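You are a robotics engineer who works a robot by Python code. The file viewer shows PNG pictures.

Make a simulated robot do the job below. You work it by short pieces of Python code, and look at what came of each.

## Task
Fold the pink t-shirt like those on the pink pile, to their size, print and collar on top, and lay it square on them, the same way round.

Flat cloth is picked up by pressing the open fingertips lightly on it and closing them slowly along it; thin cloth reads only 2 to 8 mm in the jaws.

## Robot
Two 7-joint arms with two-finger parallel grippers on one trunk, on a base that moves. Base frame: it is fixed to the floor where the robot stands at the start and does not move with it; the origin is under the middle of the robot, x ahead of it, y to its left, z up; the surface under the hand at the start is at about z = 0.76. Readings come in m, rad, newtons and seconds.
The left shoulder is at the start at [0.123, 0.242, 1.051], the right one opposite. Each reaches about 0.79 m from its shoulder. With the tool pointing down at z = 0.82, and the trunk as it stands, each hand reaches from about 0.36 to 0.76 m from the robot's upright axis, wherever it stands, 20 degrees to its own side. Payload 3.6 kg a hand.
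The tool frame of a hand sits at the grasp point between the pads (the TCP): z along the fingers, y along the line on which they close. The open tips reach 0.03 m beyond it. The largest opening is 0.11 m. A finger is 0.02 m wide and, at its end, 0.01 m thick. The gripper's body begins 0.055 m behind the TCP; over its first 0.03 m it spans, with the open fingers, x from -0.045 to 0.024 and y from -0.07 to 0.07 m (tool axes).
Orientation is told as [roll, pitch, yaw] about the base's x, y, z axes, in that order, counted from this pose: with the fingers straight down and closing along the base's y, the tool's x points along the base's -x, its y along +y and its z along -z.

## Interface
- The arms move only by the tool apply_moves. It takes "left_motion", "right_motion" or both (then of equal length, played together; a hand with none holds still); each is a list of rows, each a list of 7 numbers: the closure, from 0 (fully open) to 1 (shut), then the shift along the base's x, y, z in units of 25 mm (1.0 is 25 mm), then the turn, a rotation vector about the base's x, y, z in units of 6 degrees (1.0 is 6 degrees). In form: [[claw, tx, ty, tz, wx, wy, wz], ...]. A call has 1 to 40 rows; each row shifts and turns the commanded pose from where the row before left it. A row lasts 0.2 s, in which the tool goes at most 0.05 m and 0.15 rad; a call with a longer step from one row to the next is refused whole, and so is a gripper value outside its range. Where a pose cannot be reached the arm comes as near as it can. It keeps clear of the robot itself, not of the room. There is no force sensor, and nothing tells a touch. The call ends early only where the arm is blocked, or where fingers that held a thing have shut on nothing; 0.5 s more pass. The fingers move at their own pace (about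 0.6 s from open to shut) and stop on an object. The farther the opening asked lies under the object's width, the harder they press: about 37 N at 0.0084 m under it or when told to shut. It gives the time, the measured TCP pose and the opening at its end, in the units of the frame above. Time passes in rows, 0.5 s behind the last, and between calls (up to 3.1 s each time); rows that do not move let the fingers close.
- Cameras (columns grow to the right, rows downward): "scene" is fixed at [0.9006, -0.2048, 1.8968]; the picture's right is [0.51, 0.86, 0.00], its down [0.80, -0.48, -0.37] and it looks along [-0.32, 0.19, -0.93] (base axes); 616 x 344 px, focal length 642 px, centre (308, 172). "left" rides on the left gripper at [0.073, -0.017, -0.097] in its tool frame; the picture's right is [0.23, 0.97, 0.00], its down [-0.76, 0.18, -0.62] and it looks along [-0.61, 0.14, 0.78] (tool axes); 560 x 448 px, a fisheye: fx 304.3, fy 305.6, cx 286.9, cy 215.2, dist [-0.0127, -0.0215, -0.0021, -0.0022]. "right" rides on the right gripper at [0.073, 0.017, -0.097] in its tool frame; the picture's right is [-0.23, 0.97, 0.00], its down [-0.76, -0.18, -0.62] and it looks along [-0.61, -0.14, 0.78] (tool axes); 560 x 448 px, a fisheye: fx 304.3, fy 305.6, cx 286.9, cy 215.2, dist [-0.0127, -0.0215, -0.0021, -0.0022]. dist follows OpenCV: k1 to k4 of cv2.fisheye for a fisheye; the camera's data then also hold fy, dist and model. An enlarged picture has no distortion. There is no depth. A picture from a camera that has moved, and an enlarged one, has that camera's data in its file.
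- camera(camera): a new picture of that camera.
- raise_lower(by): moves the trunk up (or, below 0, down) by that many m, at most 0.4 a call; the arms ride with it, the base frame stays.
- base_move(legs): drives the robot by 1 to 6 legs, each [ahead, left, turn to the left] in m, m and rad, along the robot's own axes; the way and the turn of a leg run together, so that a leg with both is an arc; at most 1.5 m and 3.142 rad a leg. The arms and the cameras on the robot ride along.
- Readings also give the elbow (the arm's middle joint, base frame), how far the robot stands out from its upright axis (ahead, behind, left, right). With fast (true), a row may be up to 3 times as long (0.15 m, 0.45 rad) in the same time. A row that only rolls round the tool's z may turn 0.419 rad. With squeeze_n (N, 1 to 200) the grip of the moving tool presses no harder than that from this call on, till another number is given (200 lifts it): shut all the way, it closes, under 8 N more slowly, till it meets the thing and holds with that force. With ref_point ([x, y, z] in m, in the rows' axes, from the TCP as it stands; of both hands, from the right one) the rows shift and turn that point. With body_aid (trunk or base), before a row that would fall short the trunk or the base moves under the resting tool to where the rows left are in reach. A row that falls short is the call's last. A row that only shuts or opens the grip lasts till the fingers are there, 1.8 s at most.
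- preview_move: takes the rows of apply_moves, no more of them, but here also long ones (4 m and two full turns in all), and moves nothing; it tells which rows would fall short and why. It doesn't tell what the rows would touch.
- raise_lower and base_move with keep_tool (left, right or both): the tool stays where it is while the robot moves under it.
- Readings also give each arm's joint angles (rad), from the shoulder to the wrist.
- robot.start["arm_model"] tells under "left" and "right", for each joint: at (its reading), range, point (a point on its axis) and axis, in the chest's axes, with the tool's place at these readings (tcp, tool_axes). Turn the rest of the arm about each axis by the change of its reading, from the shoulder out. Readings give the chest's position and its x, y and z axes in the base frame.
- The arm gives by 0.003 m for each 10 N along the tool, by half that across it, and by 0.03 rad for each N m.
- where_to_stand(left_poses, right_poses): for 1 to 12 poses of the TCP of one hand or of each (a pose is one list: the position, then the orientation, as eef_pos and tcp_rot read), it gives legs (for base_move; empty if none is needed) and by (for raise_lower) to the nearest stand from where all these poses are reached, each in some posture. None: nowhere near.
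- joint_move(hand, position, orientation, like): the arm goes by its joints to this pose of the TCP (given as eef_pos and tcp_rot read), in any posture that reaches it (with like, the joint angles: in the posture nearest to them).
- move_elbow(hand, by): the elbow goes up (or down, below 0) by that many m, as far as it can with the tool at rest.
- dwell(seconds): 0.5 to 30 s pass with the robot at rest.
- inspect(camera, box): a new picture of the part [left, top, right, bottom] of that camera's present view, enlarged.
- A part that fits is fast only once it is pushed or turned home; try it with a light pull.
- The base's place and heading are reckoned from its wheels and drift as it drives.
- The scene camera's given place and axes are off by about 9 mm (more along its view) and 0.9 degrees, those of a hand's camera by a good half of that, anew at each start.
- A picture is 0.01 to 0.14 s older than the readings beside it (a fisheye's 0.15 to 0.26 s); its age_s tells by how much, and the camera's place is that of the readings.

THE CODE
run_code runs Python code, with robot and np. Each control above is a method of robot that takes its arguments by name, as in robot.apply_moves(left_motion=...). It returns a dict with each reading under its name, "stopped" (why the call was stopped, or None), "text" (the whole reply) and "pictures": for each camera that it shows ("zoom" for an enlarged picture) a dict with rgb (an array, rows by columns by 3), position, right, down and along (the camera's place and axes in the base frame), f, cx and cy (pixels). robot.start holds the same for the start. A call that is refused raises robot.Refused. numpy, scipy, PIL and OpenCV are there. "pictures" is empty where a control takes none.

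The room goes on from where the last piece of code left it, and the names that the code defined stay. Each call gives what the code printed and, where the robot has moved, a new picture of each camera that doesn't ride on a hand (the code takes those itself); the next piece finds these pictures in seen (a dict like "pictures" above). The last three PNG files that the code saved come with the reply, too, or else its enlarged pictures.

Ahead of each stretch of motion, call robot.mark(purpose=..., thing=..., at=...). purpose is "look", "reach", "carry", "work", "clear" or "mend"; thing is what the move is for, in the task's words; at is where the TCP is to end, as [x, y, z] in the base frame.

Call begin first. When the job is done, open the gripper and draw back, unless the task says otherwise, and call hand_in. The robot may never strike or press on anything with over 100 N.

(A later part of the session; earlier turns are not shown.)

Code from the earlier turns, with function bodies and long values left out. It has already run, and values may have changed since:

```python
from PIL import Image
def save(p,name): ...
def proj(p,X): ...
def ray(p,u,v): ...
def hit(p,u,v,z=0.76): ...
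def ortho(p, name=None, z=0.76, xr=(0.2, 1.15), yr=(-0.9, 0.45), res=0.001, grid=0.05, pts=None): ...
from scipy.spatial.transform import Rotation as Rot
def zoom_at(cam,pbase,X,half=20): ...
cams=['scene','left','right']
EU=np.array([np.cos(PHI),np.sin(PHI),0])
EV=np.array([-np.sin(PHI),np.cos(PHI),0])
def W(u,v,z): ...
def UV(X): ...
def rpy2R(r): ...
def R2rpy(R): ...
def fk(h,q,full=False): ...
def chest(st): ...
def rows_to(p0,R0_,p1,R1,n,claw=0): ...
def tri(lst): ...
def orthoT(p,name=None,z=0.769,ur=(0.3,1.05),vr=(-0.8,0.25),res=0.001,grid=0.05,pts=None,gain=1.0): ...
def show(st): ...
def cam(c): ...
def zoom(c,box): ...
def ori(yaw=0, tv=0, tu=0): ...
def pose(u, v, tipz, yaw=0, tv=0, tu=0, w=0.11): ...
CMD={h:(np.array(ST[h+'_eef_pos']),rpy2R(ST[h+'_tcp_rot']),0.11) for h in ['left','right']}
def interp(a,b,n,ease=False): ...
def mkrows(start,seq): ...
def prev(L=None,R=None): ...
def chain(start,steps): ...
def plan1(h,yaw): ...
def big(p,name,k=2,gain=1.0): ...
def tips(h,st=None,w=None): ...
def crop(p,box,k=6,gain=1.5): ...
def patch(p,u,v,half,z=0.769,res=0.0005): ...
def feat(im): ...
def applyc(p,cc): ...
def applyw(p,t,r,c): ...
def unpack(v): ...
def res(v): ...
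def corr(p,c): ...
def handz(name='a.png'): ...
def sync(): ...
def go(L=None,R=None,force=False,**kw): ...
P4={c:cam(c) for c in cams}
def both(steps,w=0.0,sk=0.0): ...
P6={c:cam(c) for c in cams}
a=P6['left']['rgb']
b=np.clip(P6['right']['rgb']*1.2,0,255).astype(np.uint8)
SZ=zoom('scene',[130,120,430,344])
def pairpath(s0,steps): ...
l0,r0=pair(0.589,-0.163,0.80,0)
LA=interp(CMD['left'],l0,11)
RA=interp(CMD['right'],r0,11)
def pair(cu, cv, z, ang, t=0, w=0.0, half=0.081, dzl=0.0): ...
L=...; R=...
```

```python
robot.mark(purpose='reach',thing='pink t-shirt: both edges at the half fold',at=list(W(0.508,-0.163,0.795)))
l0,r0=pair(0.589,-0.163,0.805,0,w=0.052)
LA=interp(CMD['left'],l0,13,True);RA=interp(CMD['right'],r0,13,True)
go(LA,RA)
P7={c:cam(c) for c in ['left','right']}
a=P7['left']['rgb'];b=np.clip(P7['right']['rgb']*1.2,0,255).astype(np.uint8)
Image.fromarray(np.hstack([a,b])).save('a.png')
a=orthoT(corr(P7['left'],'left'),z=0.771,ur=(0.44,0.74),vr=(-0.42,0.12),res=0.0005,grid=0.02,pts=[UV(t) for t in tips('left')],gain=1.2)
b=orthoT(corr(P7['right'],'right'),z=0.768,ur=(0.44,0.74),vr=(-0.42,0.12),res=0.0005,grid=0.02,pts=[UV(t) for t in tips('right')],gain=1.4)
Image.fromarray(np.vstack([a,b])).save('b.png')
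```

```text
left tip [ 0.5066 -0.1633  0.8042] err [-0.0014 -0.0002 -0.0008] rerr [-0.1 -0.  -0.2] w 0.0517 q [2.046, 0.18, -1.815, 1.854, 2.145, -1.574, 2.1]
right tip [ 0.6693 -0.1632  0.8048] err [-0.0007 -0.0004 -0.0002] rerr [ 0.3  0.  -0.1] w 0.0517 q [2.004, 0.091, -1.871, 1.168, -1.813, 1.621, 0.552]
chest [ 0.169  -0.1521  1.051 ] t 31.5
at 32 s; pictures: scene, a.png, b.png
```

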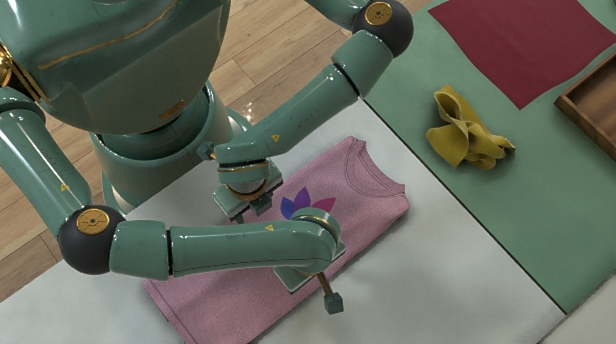

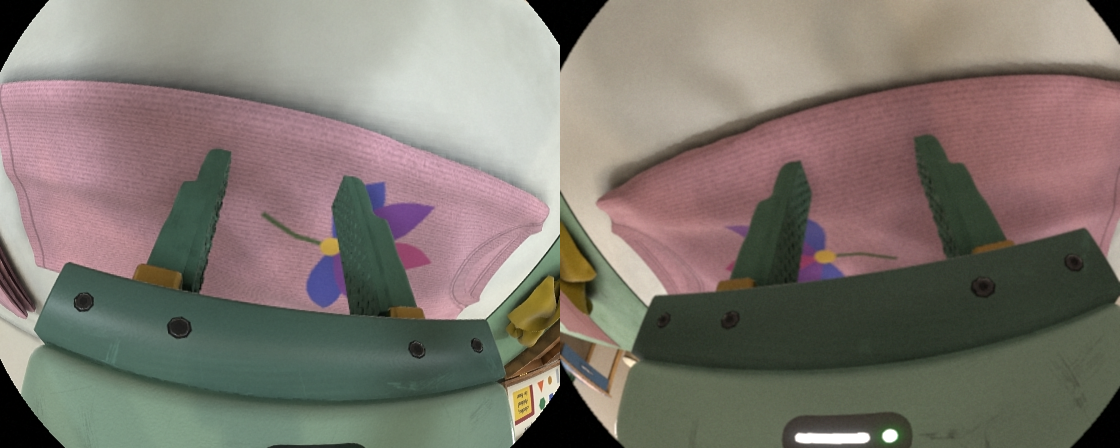

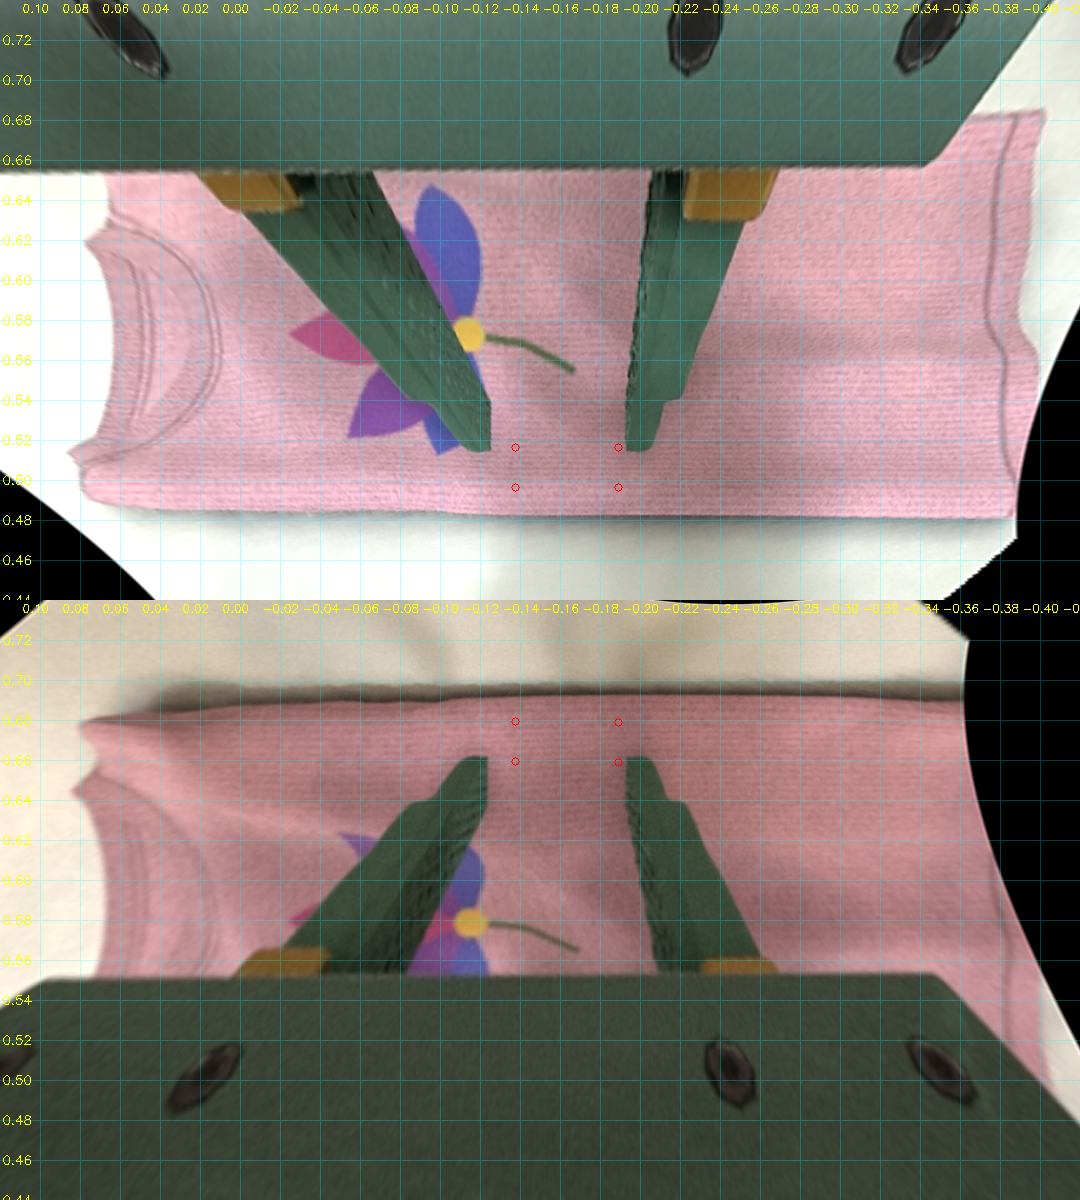

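```python
L,R=pairpath((0.589,-0.163,0.805,0,0,0.052),[((0.589,-0.162,0.775,0,0,0.052),2),((0.589,-0.162,0.7605,0,0,0.052),3)])
go(L,R)
_=handz()
```

```text
left tip [ 0.5059 -0.1623  0.7652] err [-0.0021 -0.0002  0.0047] rerr [-0.2 -0.1 -0.2] w 0.0517 q [1.96, 0.173, -1.859, 1.838, 2.03, -1.524, 2.091]
right tip [ 0.6689 -0.1624  0.7627] err [-0.0011 -0.0006  0.0022] rerr [ 0.3 -0.1 -0. ] w 0.0517 q [1.92, 0.073, -1.89, 1.136, -1.841, 1.552, 0.576]
chest [ 0.1676 -0.1521  1.0514] t 32.8
at 33 s; pictures: scene, a.png
```

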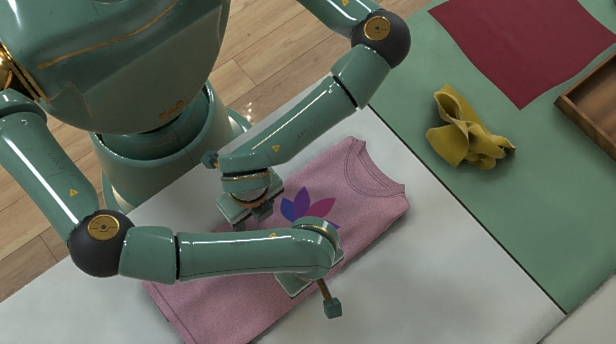

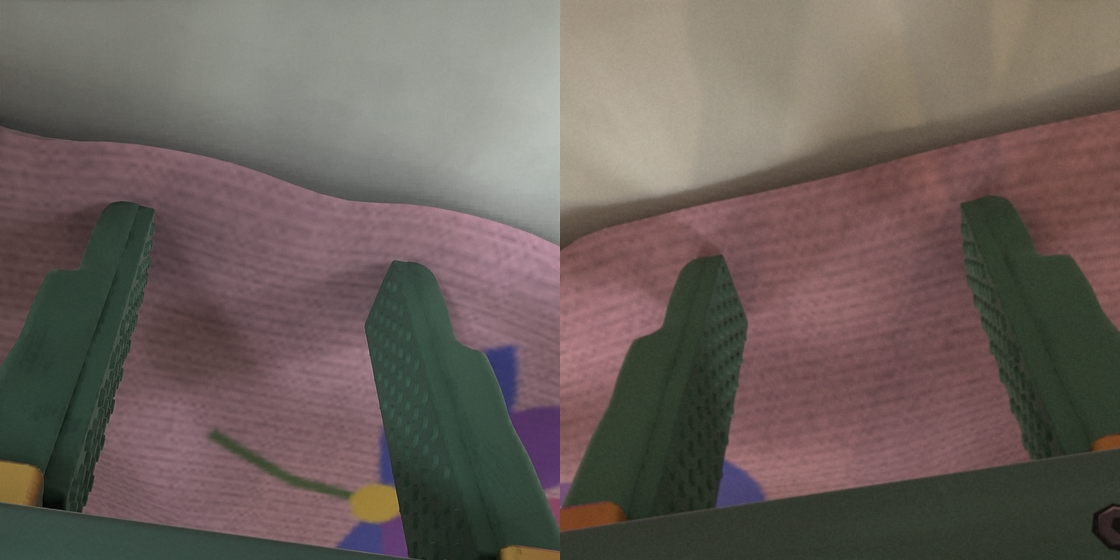

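```python
L,R=pairpath((0.589,-0.162,0.7605,0,0,0.052,0.081,0),[((0.589,-0.162,0.7593,0,0,0.047,0.081,0.002),1),((0.589,-0.162,0.7593,0,0,0.0,0.081,0.002),8),((0.589,-0.162,0.7593,0,0,0.0,0.081,0.002),1)])
go(L,R)
_=handz()
P8={c:cam(c) for c in ['left','right']}
Image.fromarray(np.hstack([P8['left']['rgb'],np.clip(P8['right']['rgb']*1.2,0,255).astype(np.uint8)])).save('b.png')
```

```text
left tip [ 0.5058 -0.1629  0.7652] err [-0.0023 -0.0008  0.0039] rerr [-0.2 -0.1 -0.2] w 0.0085 q [1.962, 0.171, -1.859, 1.838, 2.032, -1.524, 2.091]
right tip [ 0.6692 -0.1629  0.7625] err [-0.0008 -0.001   0.0032] rerr [ 0.3  0.2 -0.3] w 0.0082 q [1.92, 0.075, -1.89, 1.134, -1.84, 1.553, 0.576]
chest [ 0.1678 -0.1521  1.0511] t 40.4
at 40 s; pictures: scene, a.png, b.png
```

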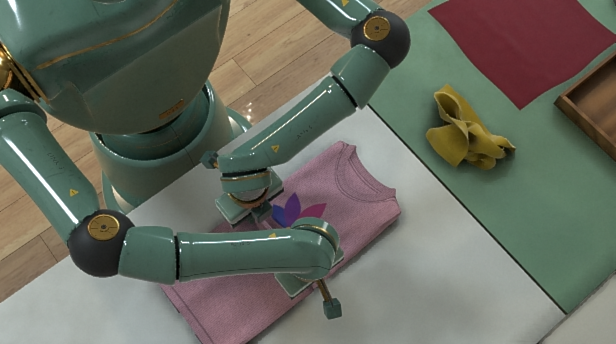

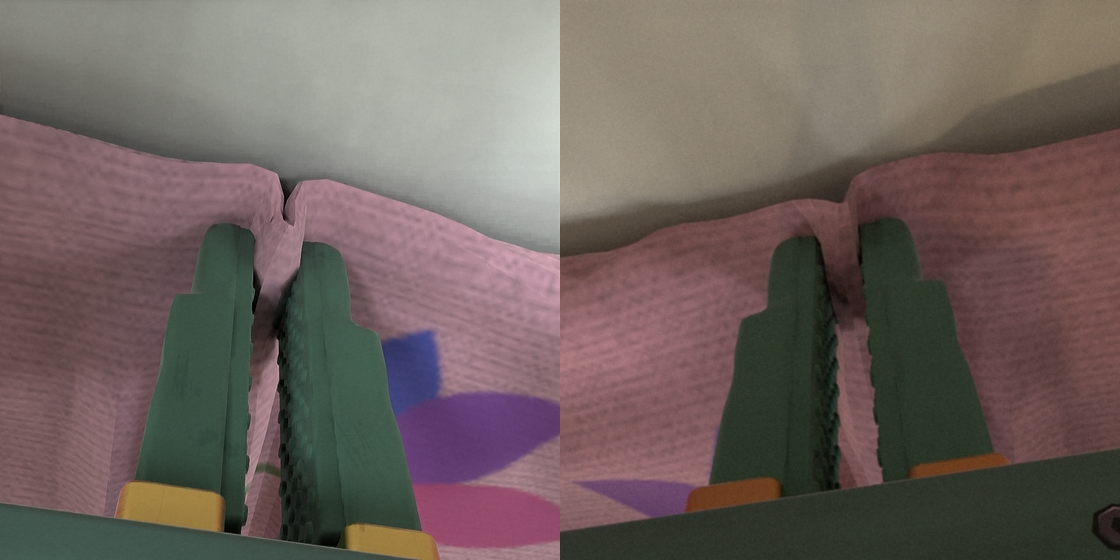

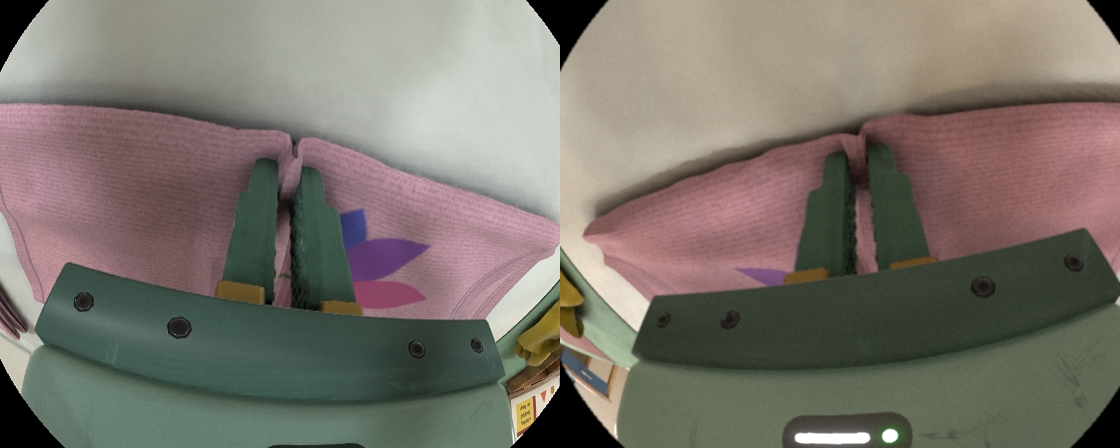

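```python
robot.mark(purpose='work',thing='pink t-shirt: fold it in half',at=list(W(0.52,-0.11,1.05)))
H=0.081
def S(u,v,z,ang,t=0,w=0.0): return (u,v,z,ang,t,w,H,0.002)
L,R=pairpath(S(0.589,-0.162,0.7593,0),[(S(0.589,-0.161,0.785,0),2),(S(0.589,-0.13,0.96,0),8),(S(0.60,-0.122,1.02,-8),4)])
go(L,R)
P9={c:cam(c) for c in ['left','right']}
big(P9['left'],'a.png');big(P9['right'],'b.png',gain=1.3)
```

```text
left tip [ 0.5179 -0.1111  1.0223] err [-0.0019 -0.0001  0.0003] rerr [-0.4 -0.1  0.1] w 0.0082 q [2.484, 0.342, -1.646, 1.731, 2.798, -1.96, 1.881]
right tip [ 0.6795 -0.1343  1.0204] err [-0.0008 -0.0011  0.0004] rerr [-0.  -0.1 -0.1] w 0.0071 q [2.37, -0.171, -1.911, 0.632, -1.696, 2.15, 0.166]
chest [ 0.1702 -0.1518  1.048 ] t 43.7
at 45 s; pictures: scene, a.png, b.png
```

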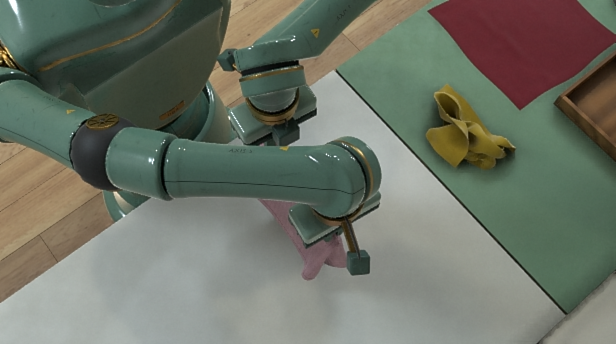

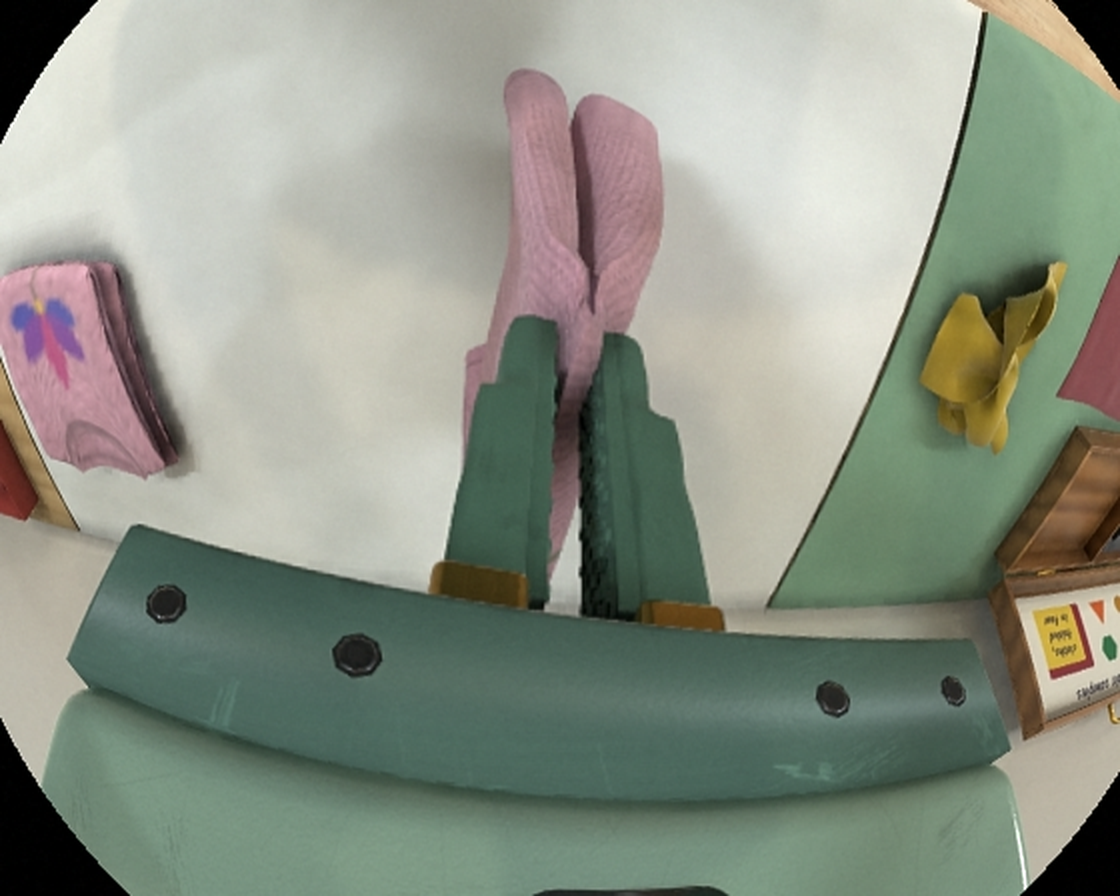

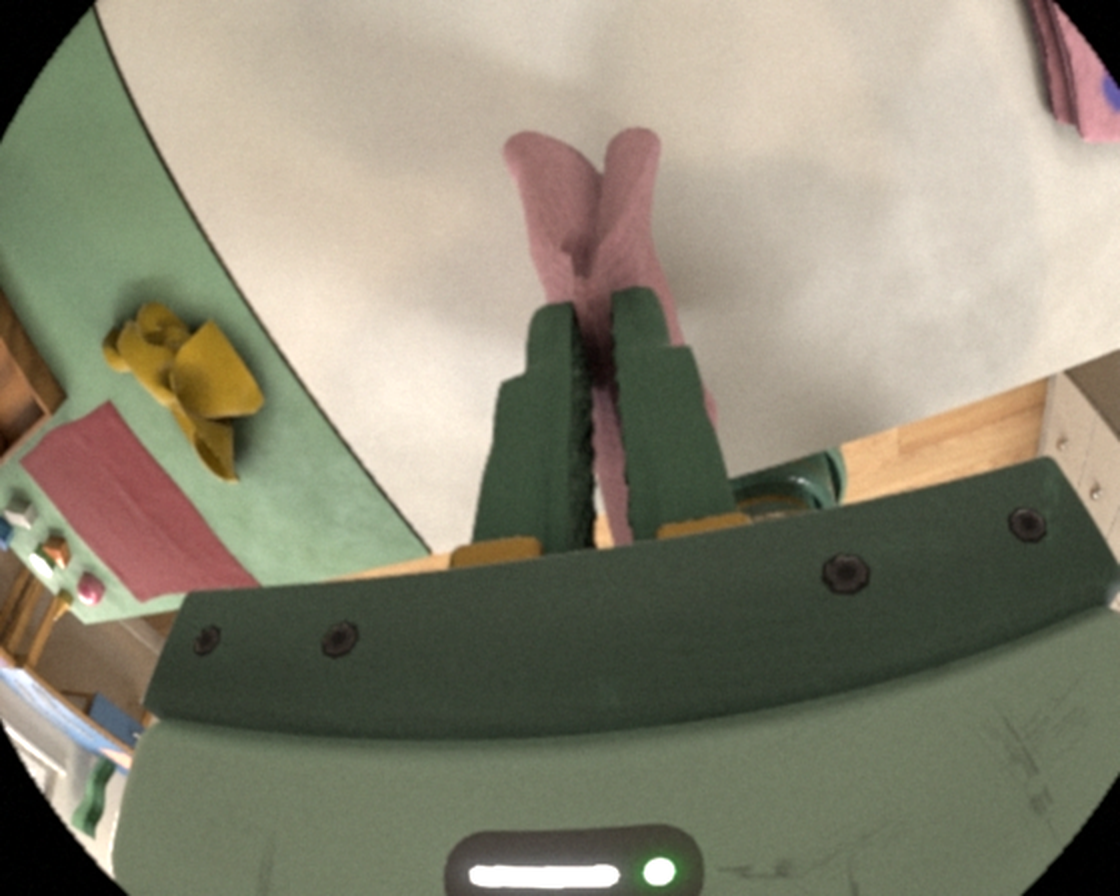

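```python
q=corr(P4['right'],'right')
for px in [(145,260),(50,287),(165,285)]: print('cabinet foot',UV(hit(q,*px,0.0)))
robot.mark(purpose='carry',thing='pink t-shirt: to the pink pile',at=list(W(0.72,-0.494,1.10)))
H=0.080
L,R=pairpath((0.60,-0.122,1.02,-8,0,0,0.081,0.002),[(S(0.612,-0.125,1.03,-14,1),2),(S(0.705,-0.151,1.07,-84,19),12),(S(0.715,-0.153,1.072,-90,20),2)])
go(L,R)
save(zoom('scene',[230,130,530,344]),'a.png')
P10={c:cam(c) for c in ['left','right']}
Image.fromarray(np.hstack([P10['left']['rgb'],np.clip(P10['right']['rgb']*1.2,0,255).astype(np.uint8)])).save('b.png')
```

```text
cabinet foot [-0.3138 -1.1368  0.    ]
cabinet foot [-1.0948 -1.1347  0.    ]
cabinet foot [-0.3054 -1.3331  0.    ]
left tip [ 0.7128 -0.0732  1.0739] err [-0.0021 -0.0003 -0.0001] rerr [0.1 0.3 0.1] w 0.0078 q [2.131, 0.194, -1.159, 1.154, 2.258, -2.433, 0.265]
right tip [ 0.7144 -0.2342  1.072 ] err [-0.0007 -0.0013 -0.0001] rerr [ 0.2 -0.3 -0.1] w 0.007 q [2.471, 0.25, -1.787, 1.18, -1.874, 1.843, 1.89]
chest [ 0.1691 -0.1522  1.0505] t 48.7
at 49 s; pictures: scene, a.png, b.png
```

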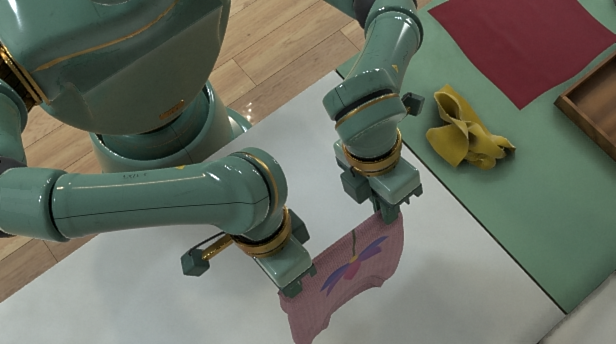

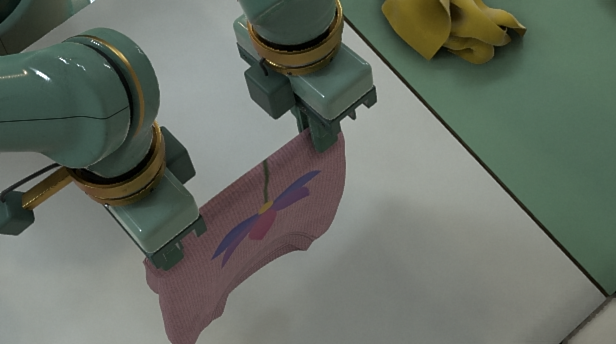

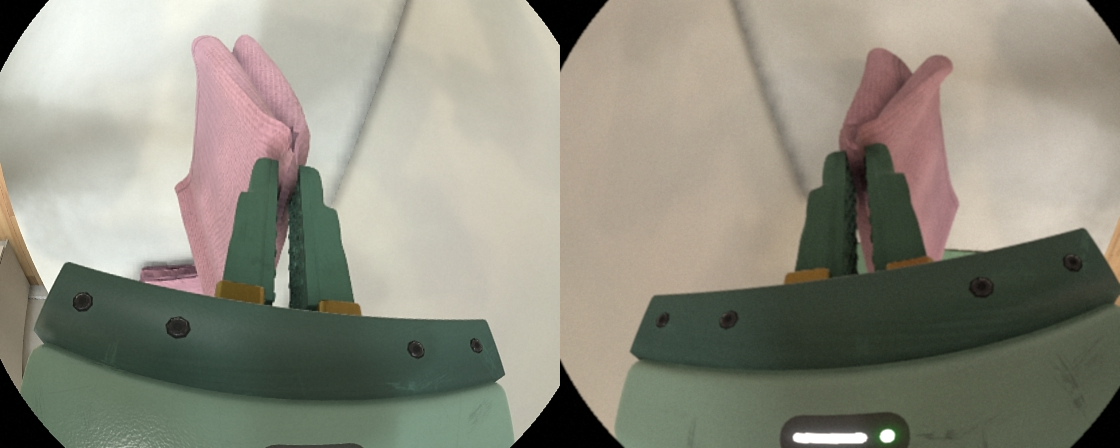

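```python
ST=robot.base_move(legs=[[-0.002,-0.42,0.0]]);show(ST);sync()
P11={c:cam(c) for c in ['left','right']}
big(P11['left'],'a.png');big(P11['right'],'b.png',gain=1.3)
a=orthoT(corr(P11['left'],'left'),z=0.797,ur=(0.53,0.93),vr=(-0.75,-0.4),res=0.0005,grid=0.02)
b=orthoT(corr(P11['right'],'right'),z=0.795,ur=(0.53,0.93),vr=(-0.75,-0.4),res=0.0005,grid=0.02,gain=1.3)
Image.fromarray(np.hstack([a,b])).save('c.png')
```

```text
left uvz [ 0.7052 -0.4927  1.1018] rot [ 19.8   0.1 -82.4] w 0.0078 q [2.131, 0.194, -1.159, 1.152, 2.255, -2.433, 0.265]
right uvz [ 0.7051 -0.6532  1.1   ] rot [-20.1   0.   97.4] w 0.007 q [2.471, 0.248, -1.789, 1.176, -1.871, 1.845, 1.885]
base uv [ 0.0637 -0.5707] 7.849521793292279 chest [0.2444, -0.5414, 1.0505] stopped None t 52.1
at 53 s; pictures: scene, a.png, b.png, c.png
```

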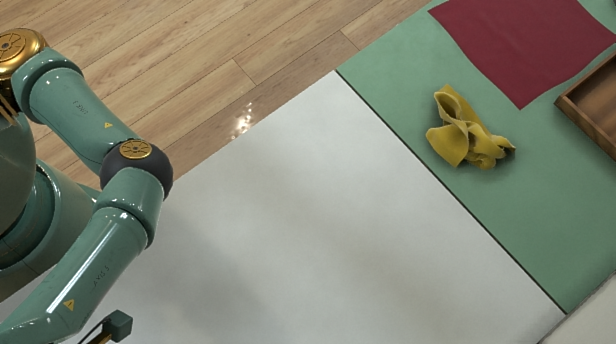

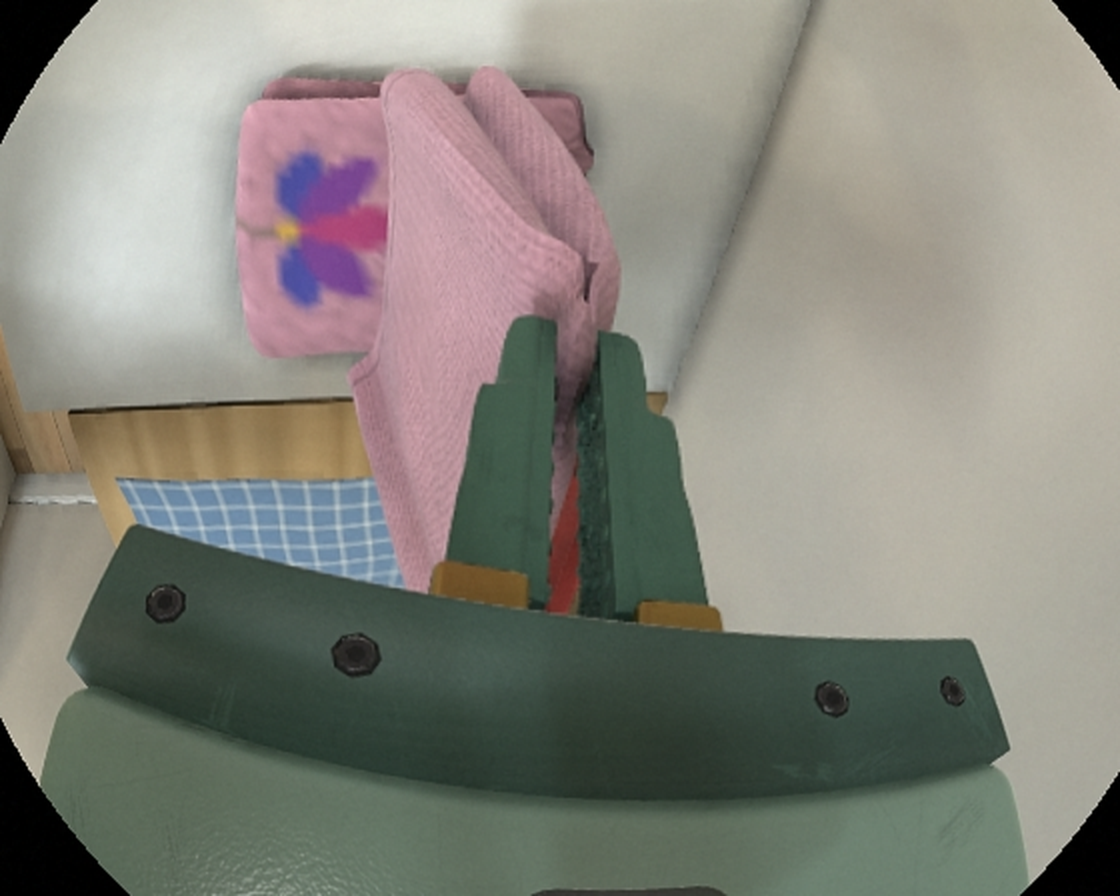

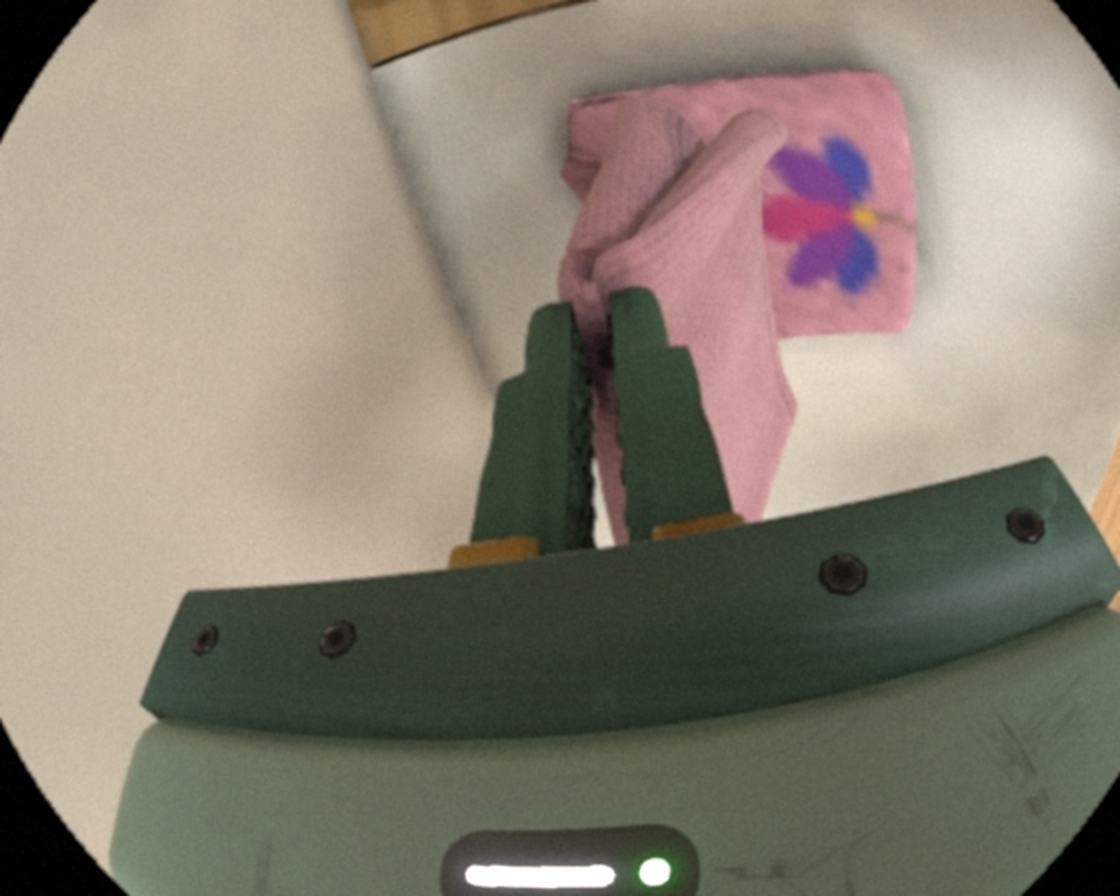

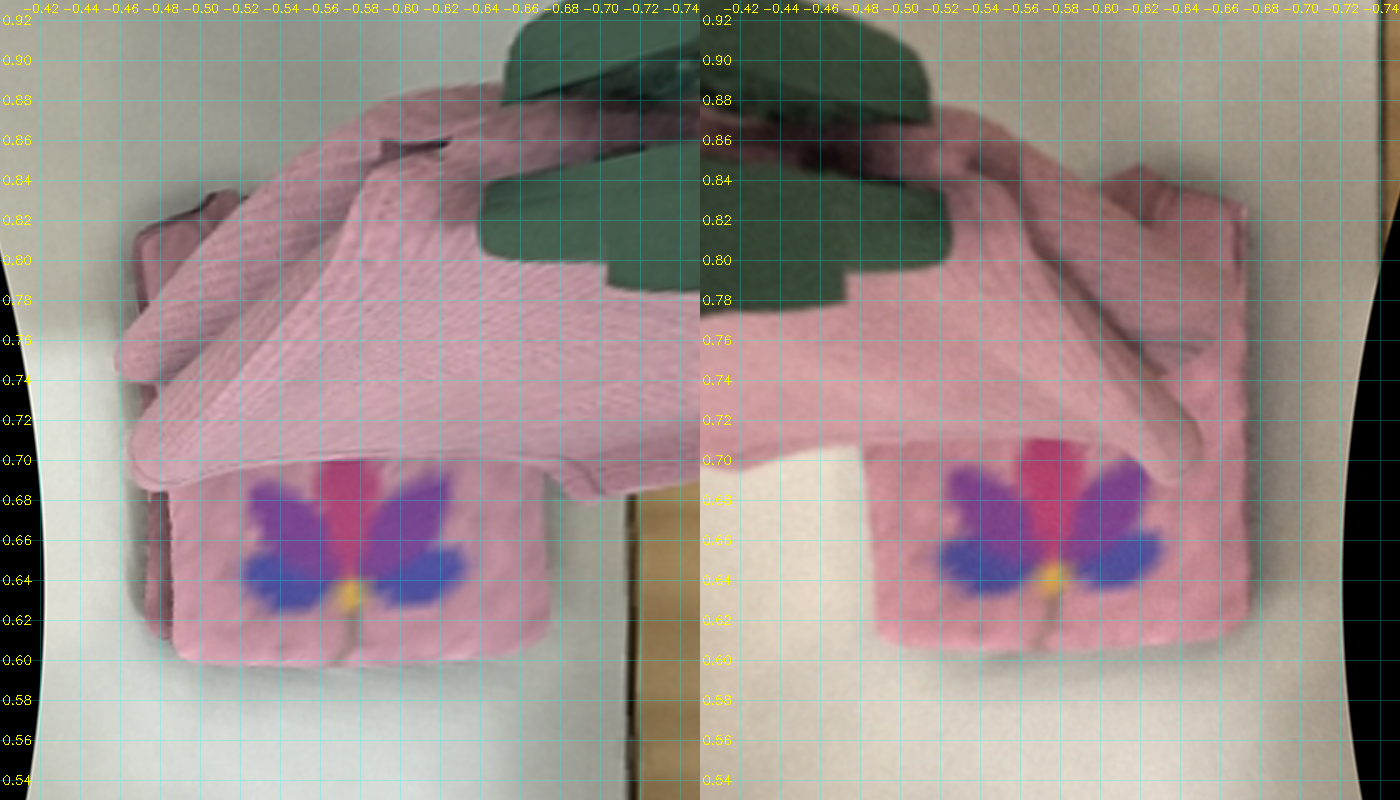

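```python
robot.mark(purpose='carry',thing='pink t-shirt: lay it on the pink pile',at=list(W(0.595,-0.50,0.84)))
def S(u,v,z,ang,t=0,w=0.0,dz=0.0): return (u,v,z,ang,t,w,0.080,dz)
s0=S(0.715,-0.573,1.072,-90,20,dz=0.002)
st=[(S(0.76,-0.575,1.071,-90,27),2),(S(0.845,-0.579,1.058,-90,42),4),(S(0.865,-0.58,1.035,-90,45),2),(S(0.858,-0.58,1.005,-90,45),2),(S(0.805,-0.58,0.975,-90,45),3),(S(0.725,-0.58,0.912,-90,45),5)]
L,R=pairpath(s0,st+[(S(0.645,-0.58,0.843,-90,45),5),(S(0.615,-0.58,0.82,-90,45),3)])
prev(L,R)
L,R=pairpath(s0,st)
go(L,R)
P12={c:cam(c) for c in ['left','right']}
big(P12['left'],'a.png');big(P12['right'],'b.png',gain=1.3)
a=orthoT(corr(P12['left'],'left'),z=0.80,ur=(0.53,0.93),vr=(-0.75,-0.4),res=0.0005,grid=0.02)
b=orthoT(corr(P12['right'],'right'),z=0.80,ur=(0.53,0.93),vr=(-0.75,-0.4),res=0.0005,grid=0.02,gain=1.3)
Image.fromarray(np.hstack([a,b])).save('c.png')
```

```text
right hand would fall short: row 25, 26 (row 25: joint 5, 7 at its end (1 is at the shoulder); short by 0.008 m and 0.017 rad; another posture of the arm reaches the last pose; with body_aid the robot looks for a place from which the rows are in reach)
left tip [ 0.7249 -0.4998  0.9121] err [-0.0002  0.0003 -0.    ] rerr [ 0.  -0.3 -0.2] w 0.0077 q [1.62, 0.384, -1.196, 1.813, 1.307, -2.028, 0.3]
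right tip [ 0.7247 -0.6598  0.9119] err [-0.0004  0.0002 -0.0002] rerr [ 0.2 -0.3 -0. ] w 0.0068 q [2.213, 0.452, -1.918, 1.848, -2.552, 1.422, 2.742]
chest [ 0.1706 -0.5691  1.0508] t 56.7
at 57 s; pictures: scene, a.png, b.png, c.png
```

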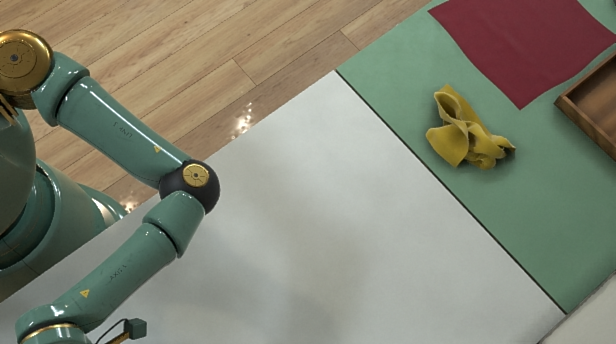

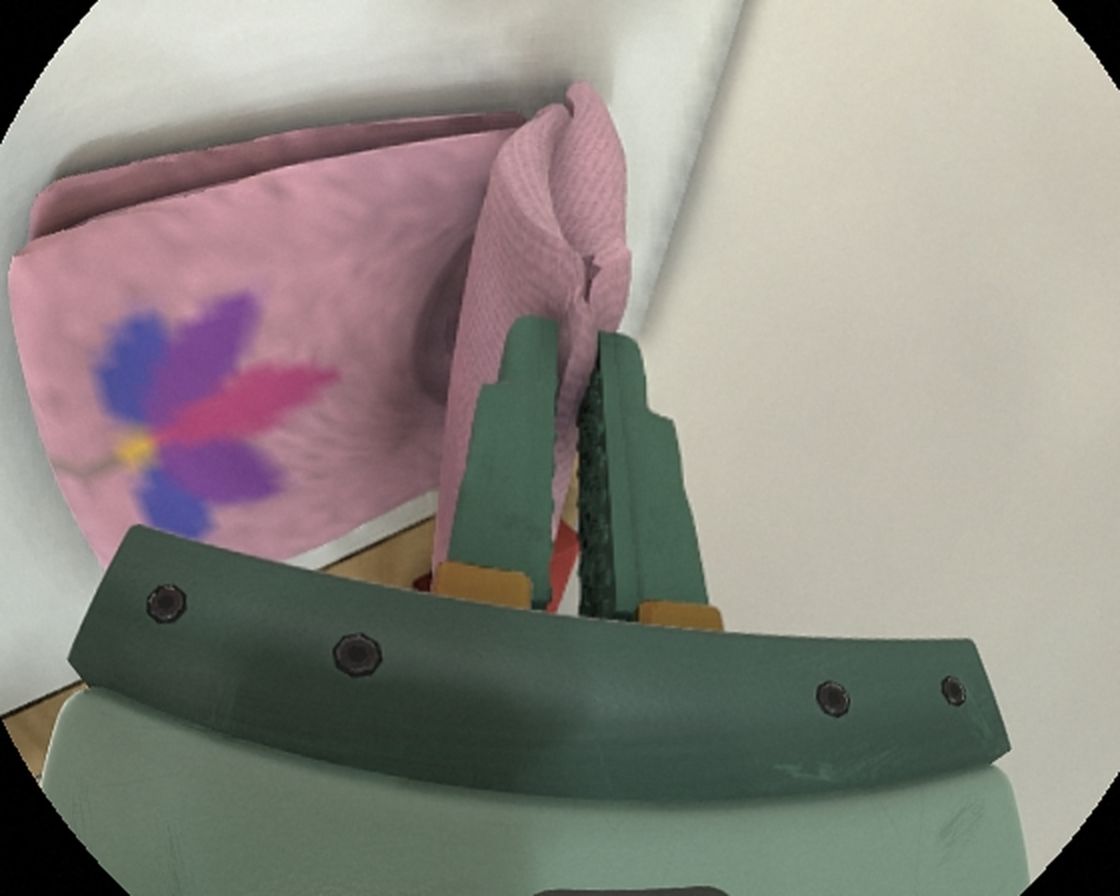

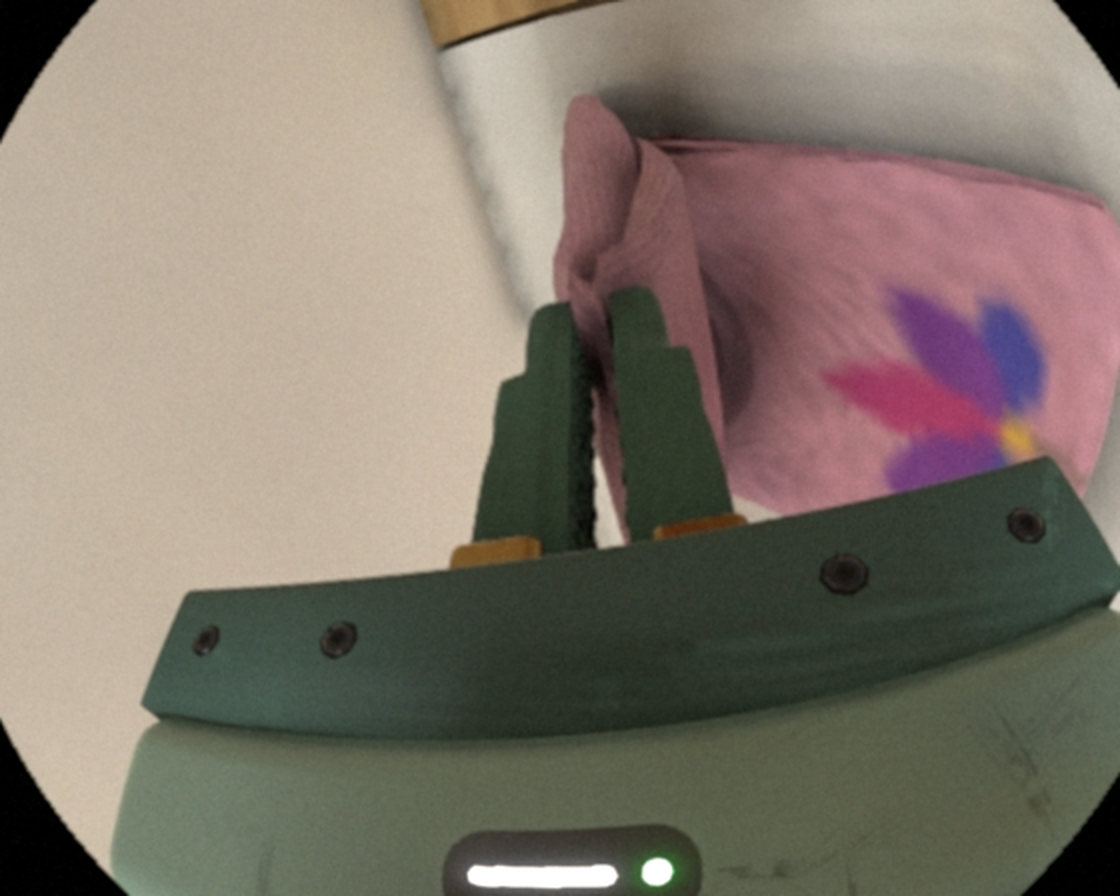

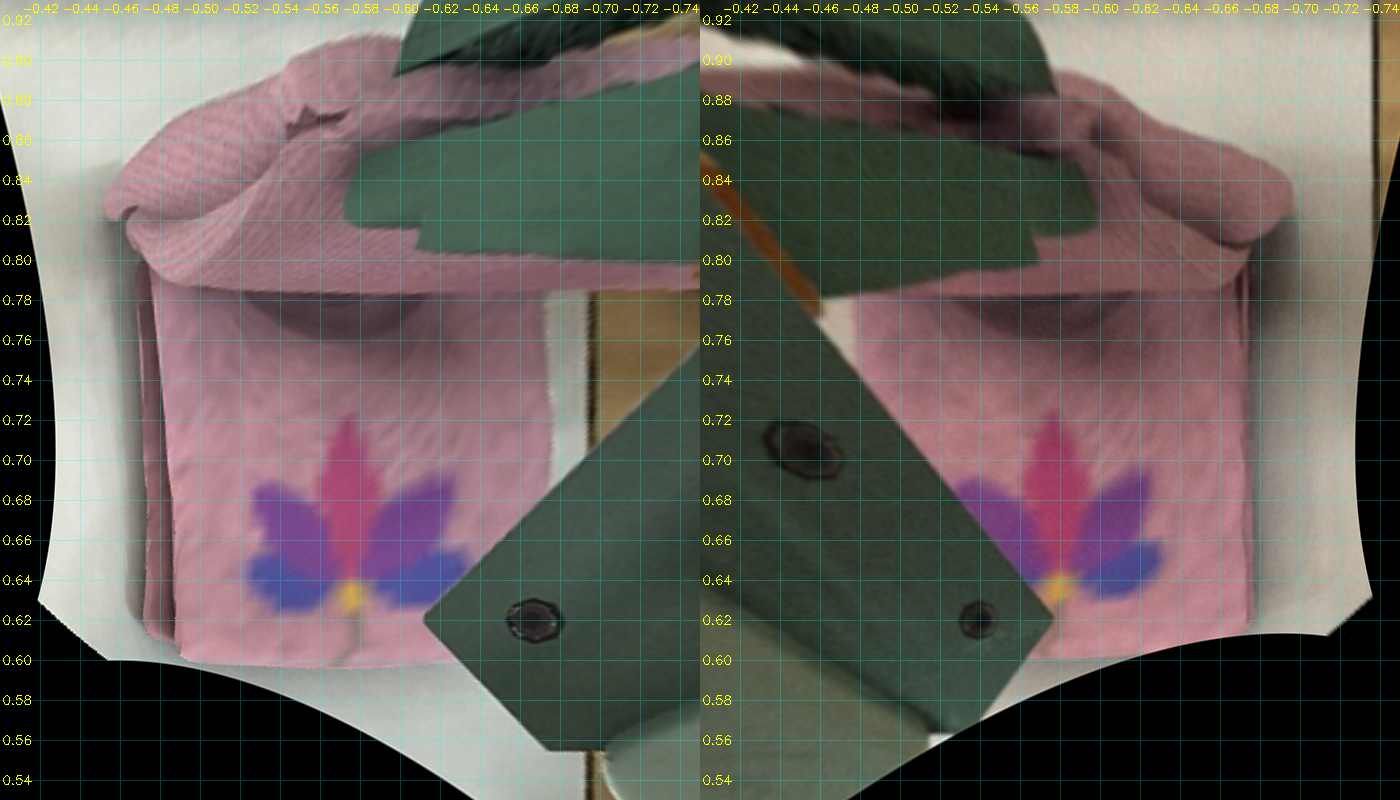

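```python
a=zoom('left',[220,20,350,170]);b=zoom('right',[250,25,380,175])
Image.fromarray(np.hstack([a['rgb'],np.clip(b['rgb']*1.5,0,255).astype(np.uint8)])).save('a.png')
for h in ['left','right']: print(UV(corr(P12[h],h)['position']))
```

```text
[ 0.6273 -0.426   0.9864]
[ 0.6273 -0.7276  0.9927]
at 57 s; pictures: a.png
```

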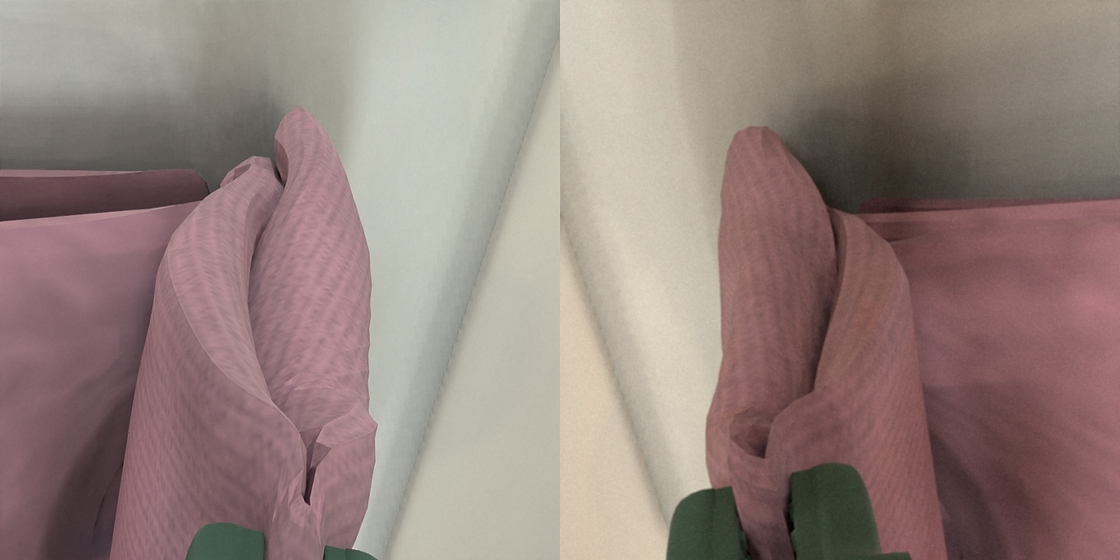

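```python
s0=S(0.725,-0.58,0.912,-90,45)
for t in [40,36,32,28]:
    L,R=pairpath(s0,[(S(0.648,-0.58,0.845,-90,(45+3*t)/4),5),(S(0.616,-0.579,0.82,-90,t),3),(S(0.616,-0.579,0.82,-90,t,0.025),1),(S(0.585,-0.579,0.845,-90,t-5,0.05),3)])
    print(t,end=' ');prev(L,R)
```

```text
40 every row is in reach
36 every row is in reach
32 every row is in reach
28 every row is in reach
at 57 s; pictures: scene
```

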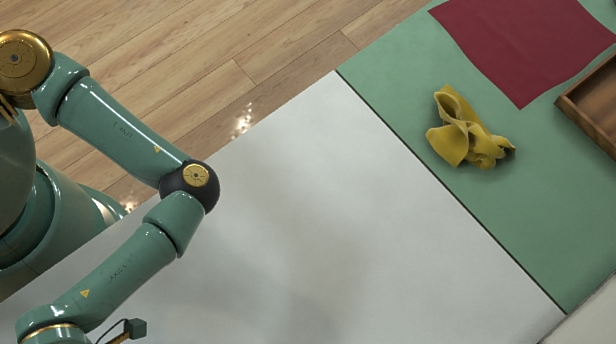

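```python
L,R=pairpath(s0,[(S(0.648,-0.58,0.845,-90,41),5),(S(0.622,-0.579,0.822,-90,40),2),(S(0.617,-0.579,0.818,-90,40),1)])
go(L,R)
P13={c:cam(c) for c in ['left','right']}
big(P13['left'],'a.png');big(P13['right'],'b.png',gain=1.3)
a=orthoT(corr(P13['left'],'left'),z=0.815,ur=(0.53,0.93),vr=(-0.75,-0.4),res=0.0005,grid=0.02)
b=orthoT(corr(P13['right'],'right'),z=0.815,ur=(0.53,0.93),vr=(-0.75,-0.4),res=0.0005,grid=0.02,gain=1.3)
Image.fromarray(np.hstack([a,b])).save('c.png')
```

```text
left tip [ 0.6166 -0.499   0.8187] err [-0.0005 -0.0001  0.0006] rerr [ 0.1 -0.1  0. ] w 0.0077 q [1.477, 0.463, -1.37, 2.152, 1.342, -2.197, 0.684]
right tip [ 0.6161 -0.6586  0.8183] err [-0.0009  0.0003  0.0003] rerr [0.  0.1 0.2] w 0.007 q [2.112, 0.456, -2.025, 2.187, -2.777, 1.585, 3.021]
chest [ 0.1707 -0.569   1.0502] t 58.9
at 59 s; pictures: scene, a.png, b.png, c.png
```

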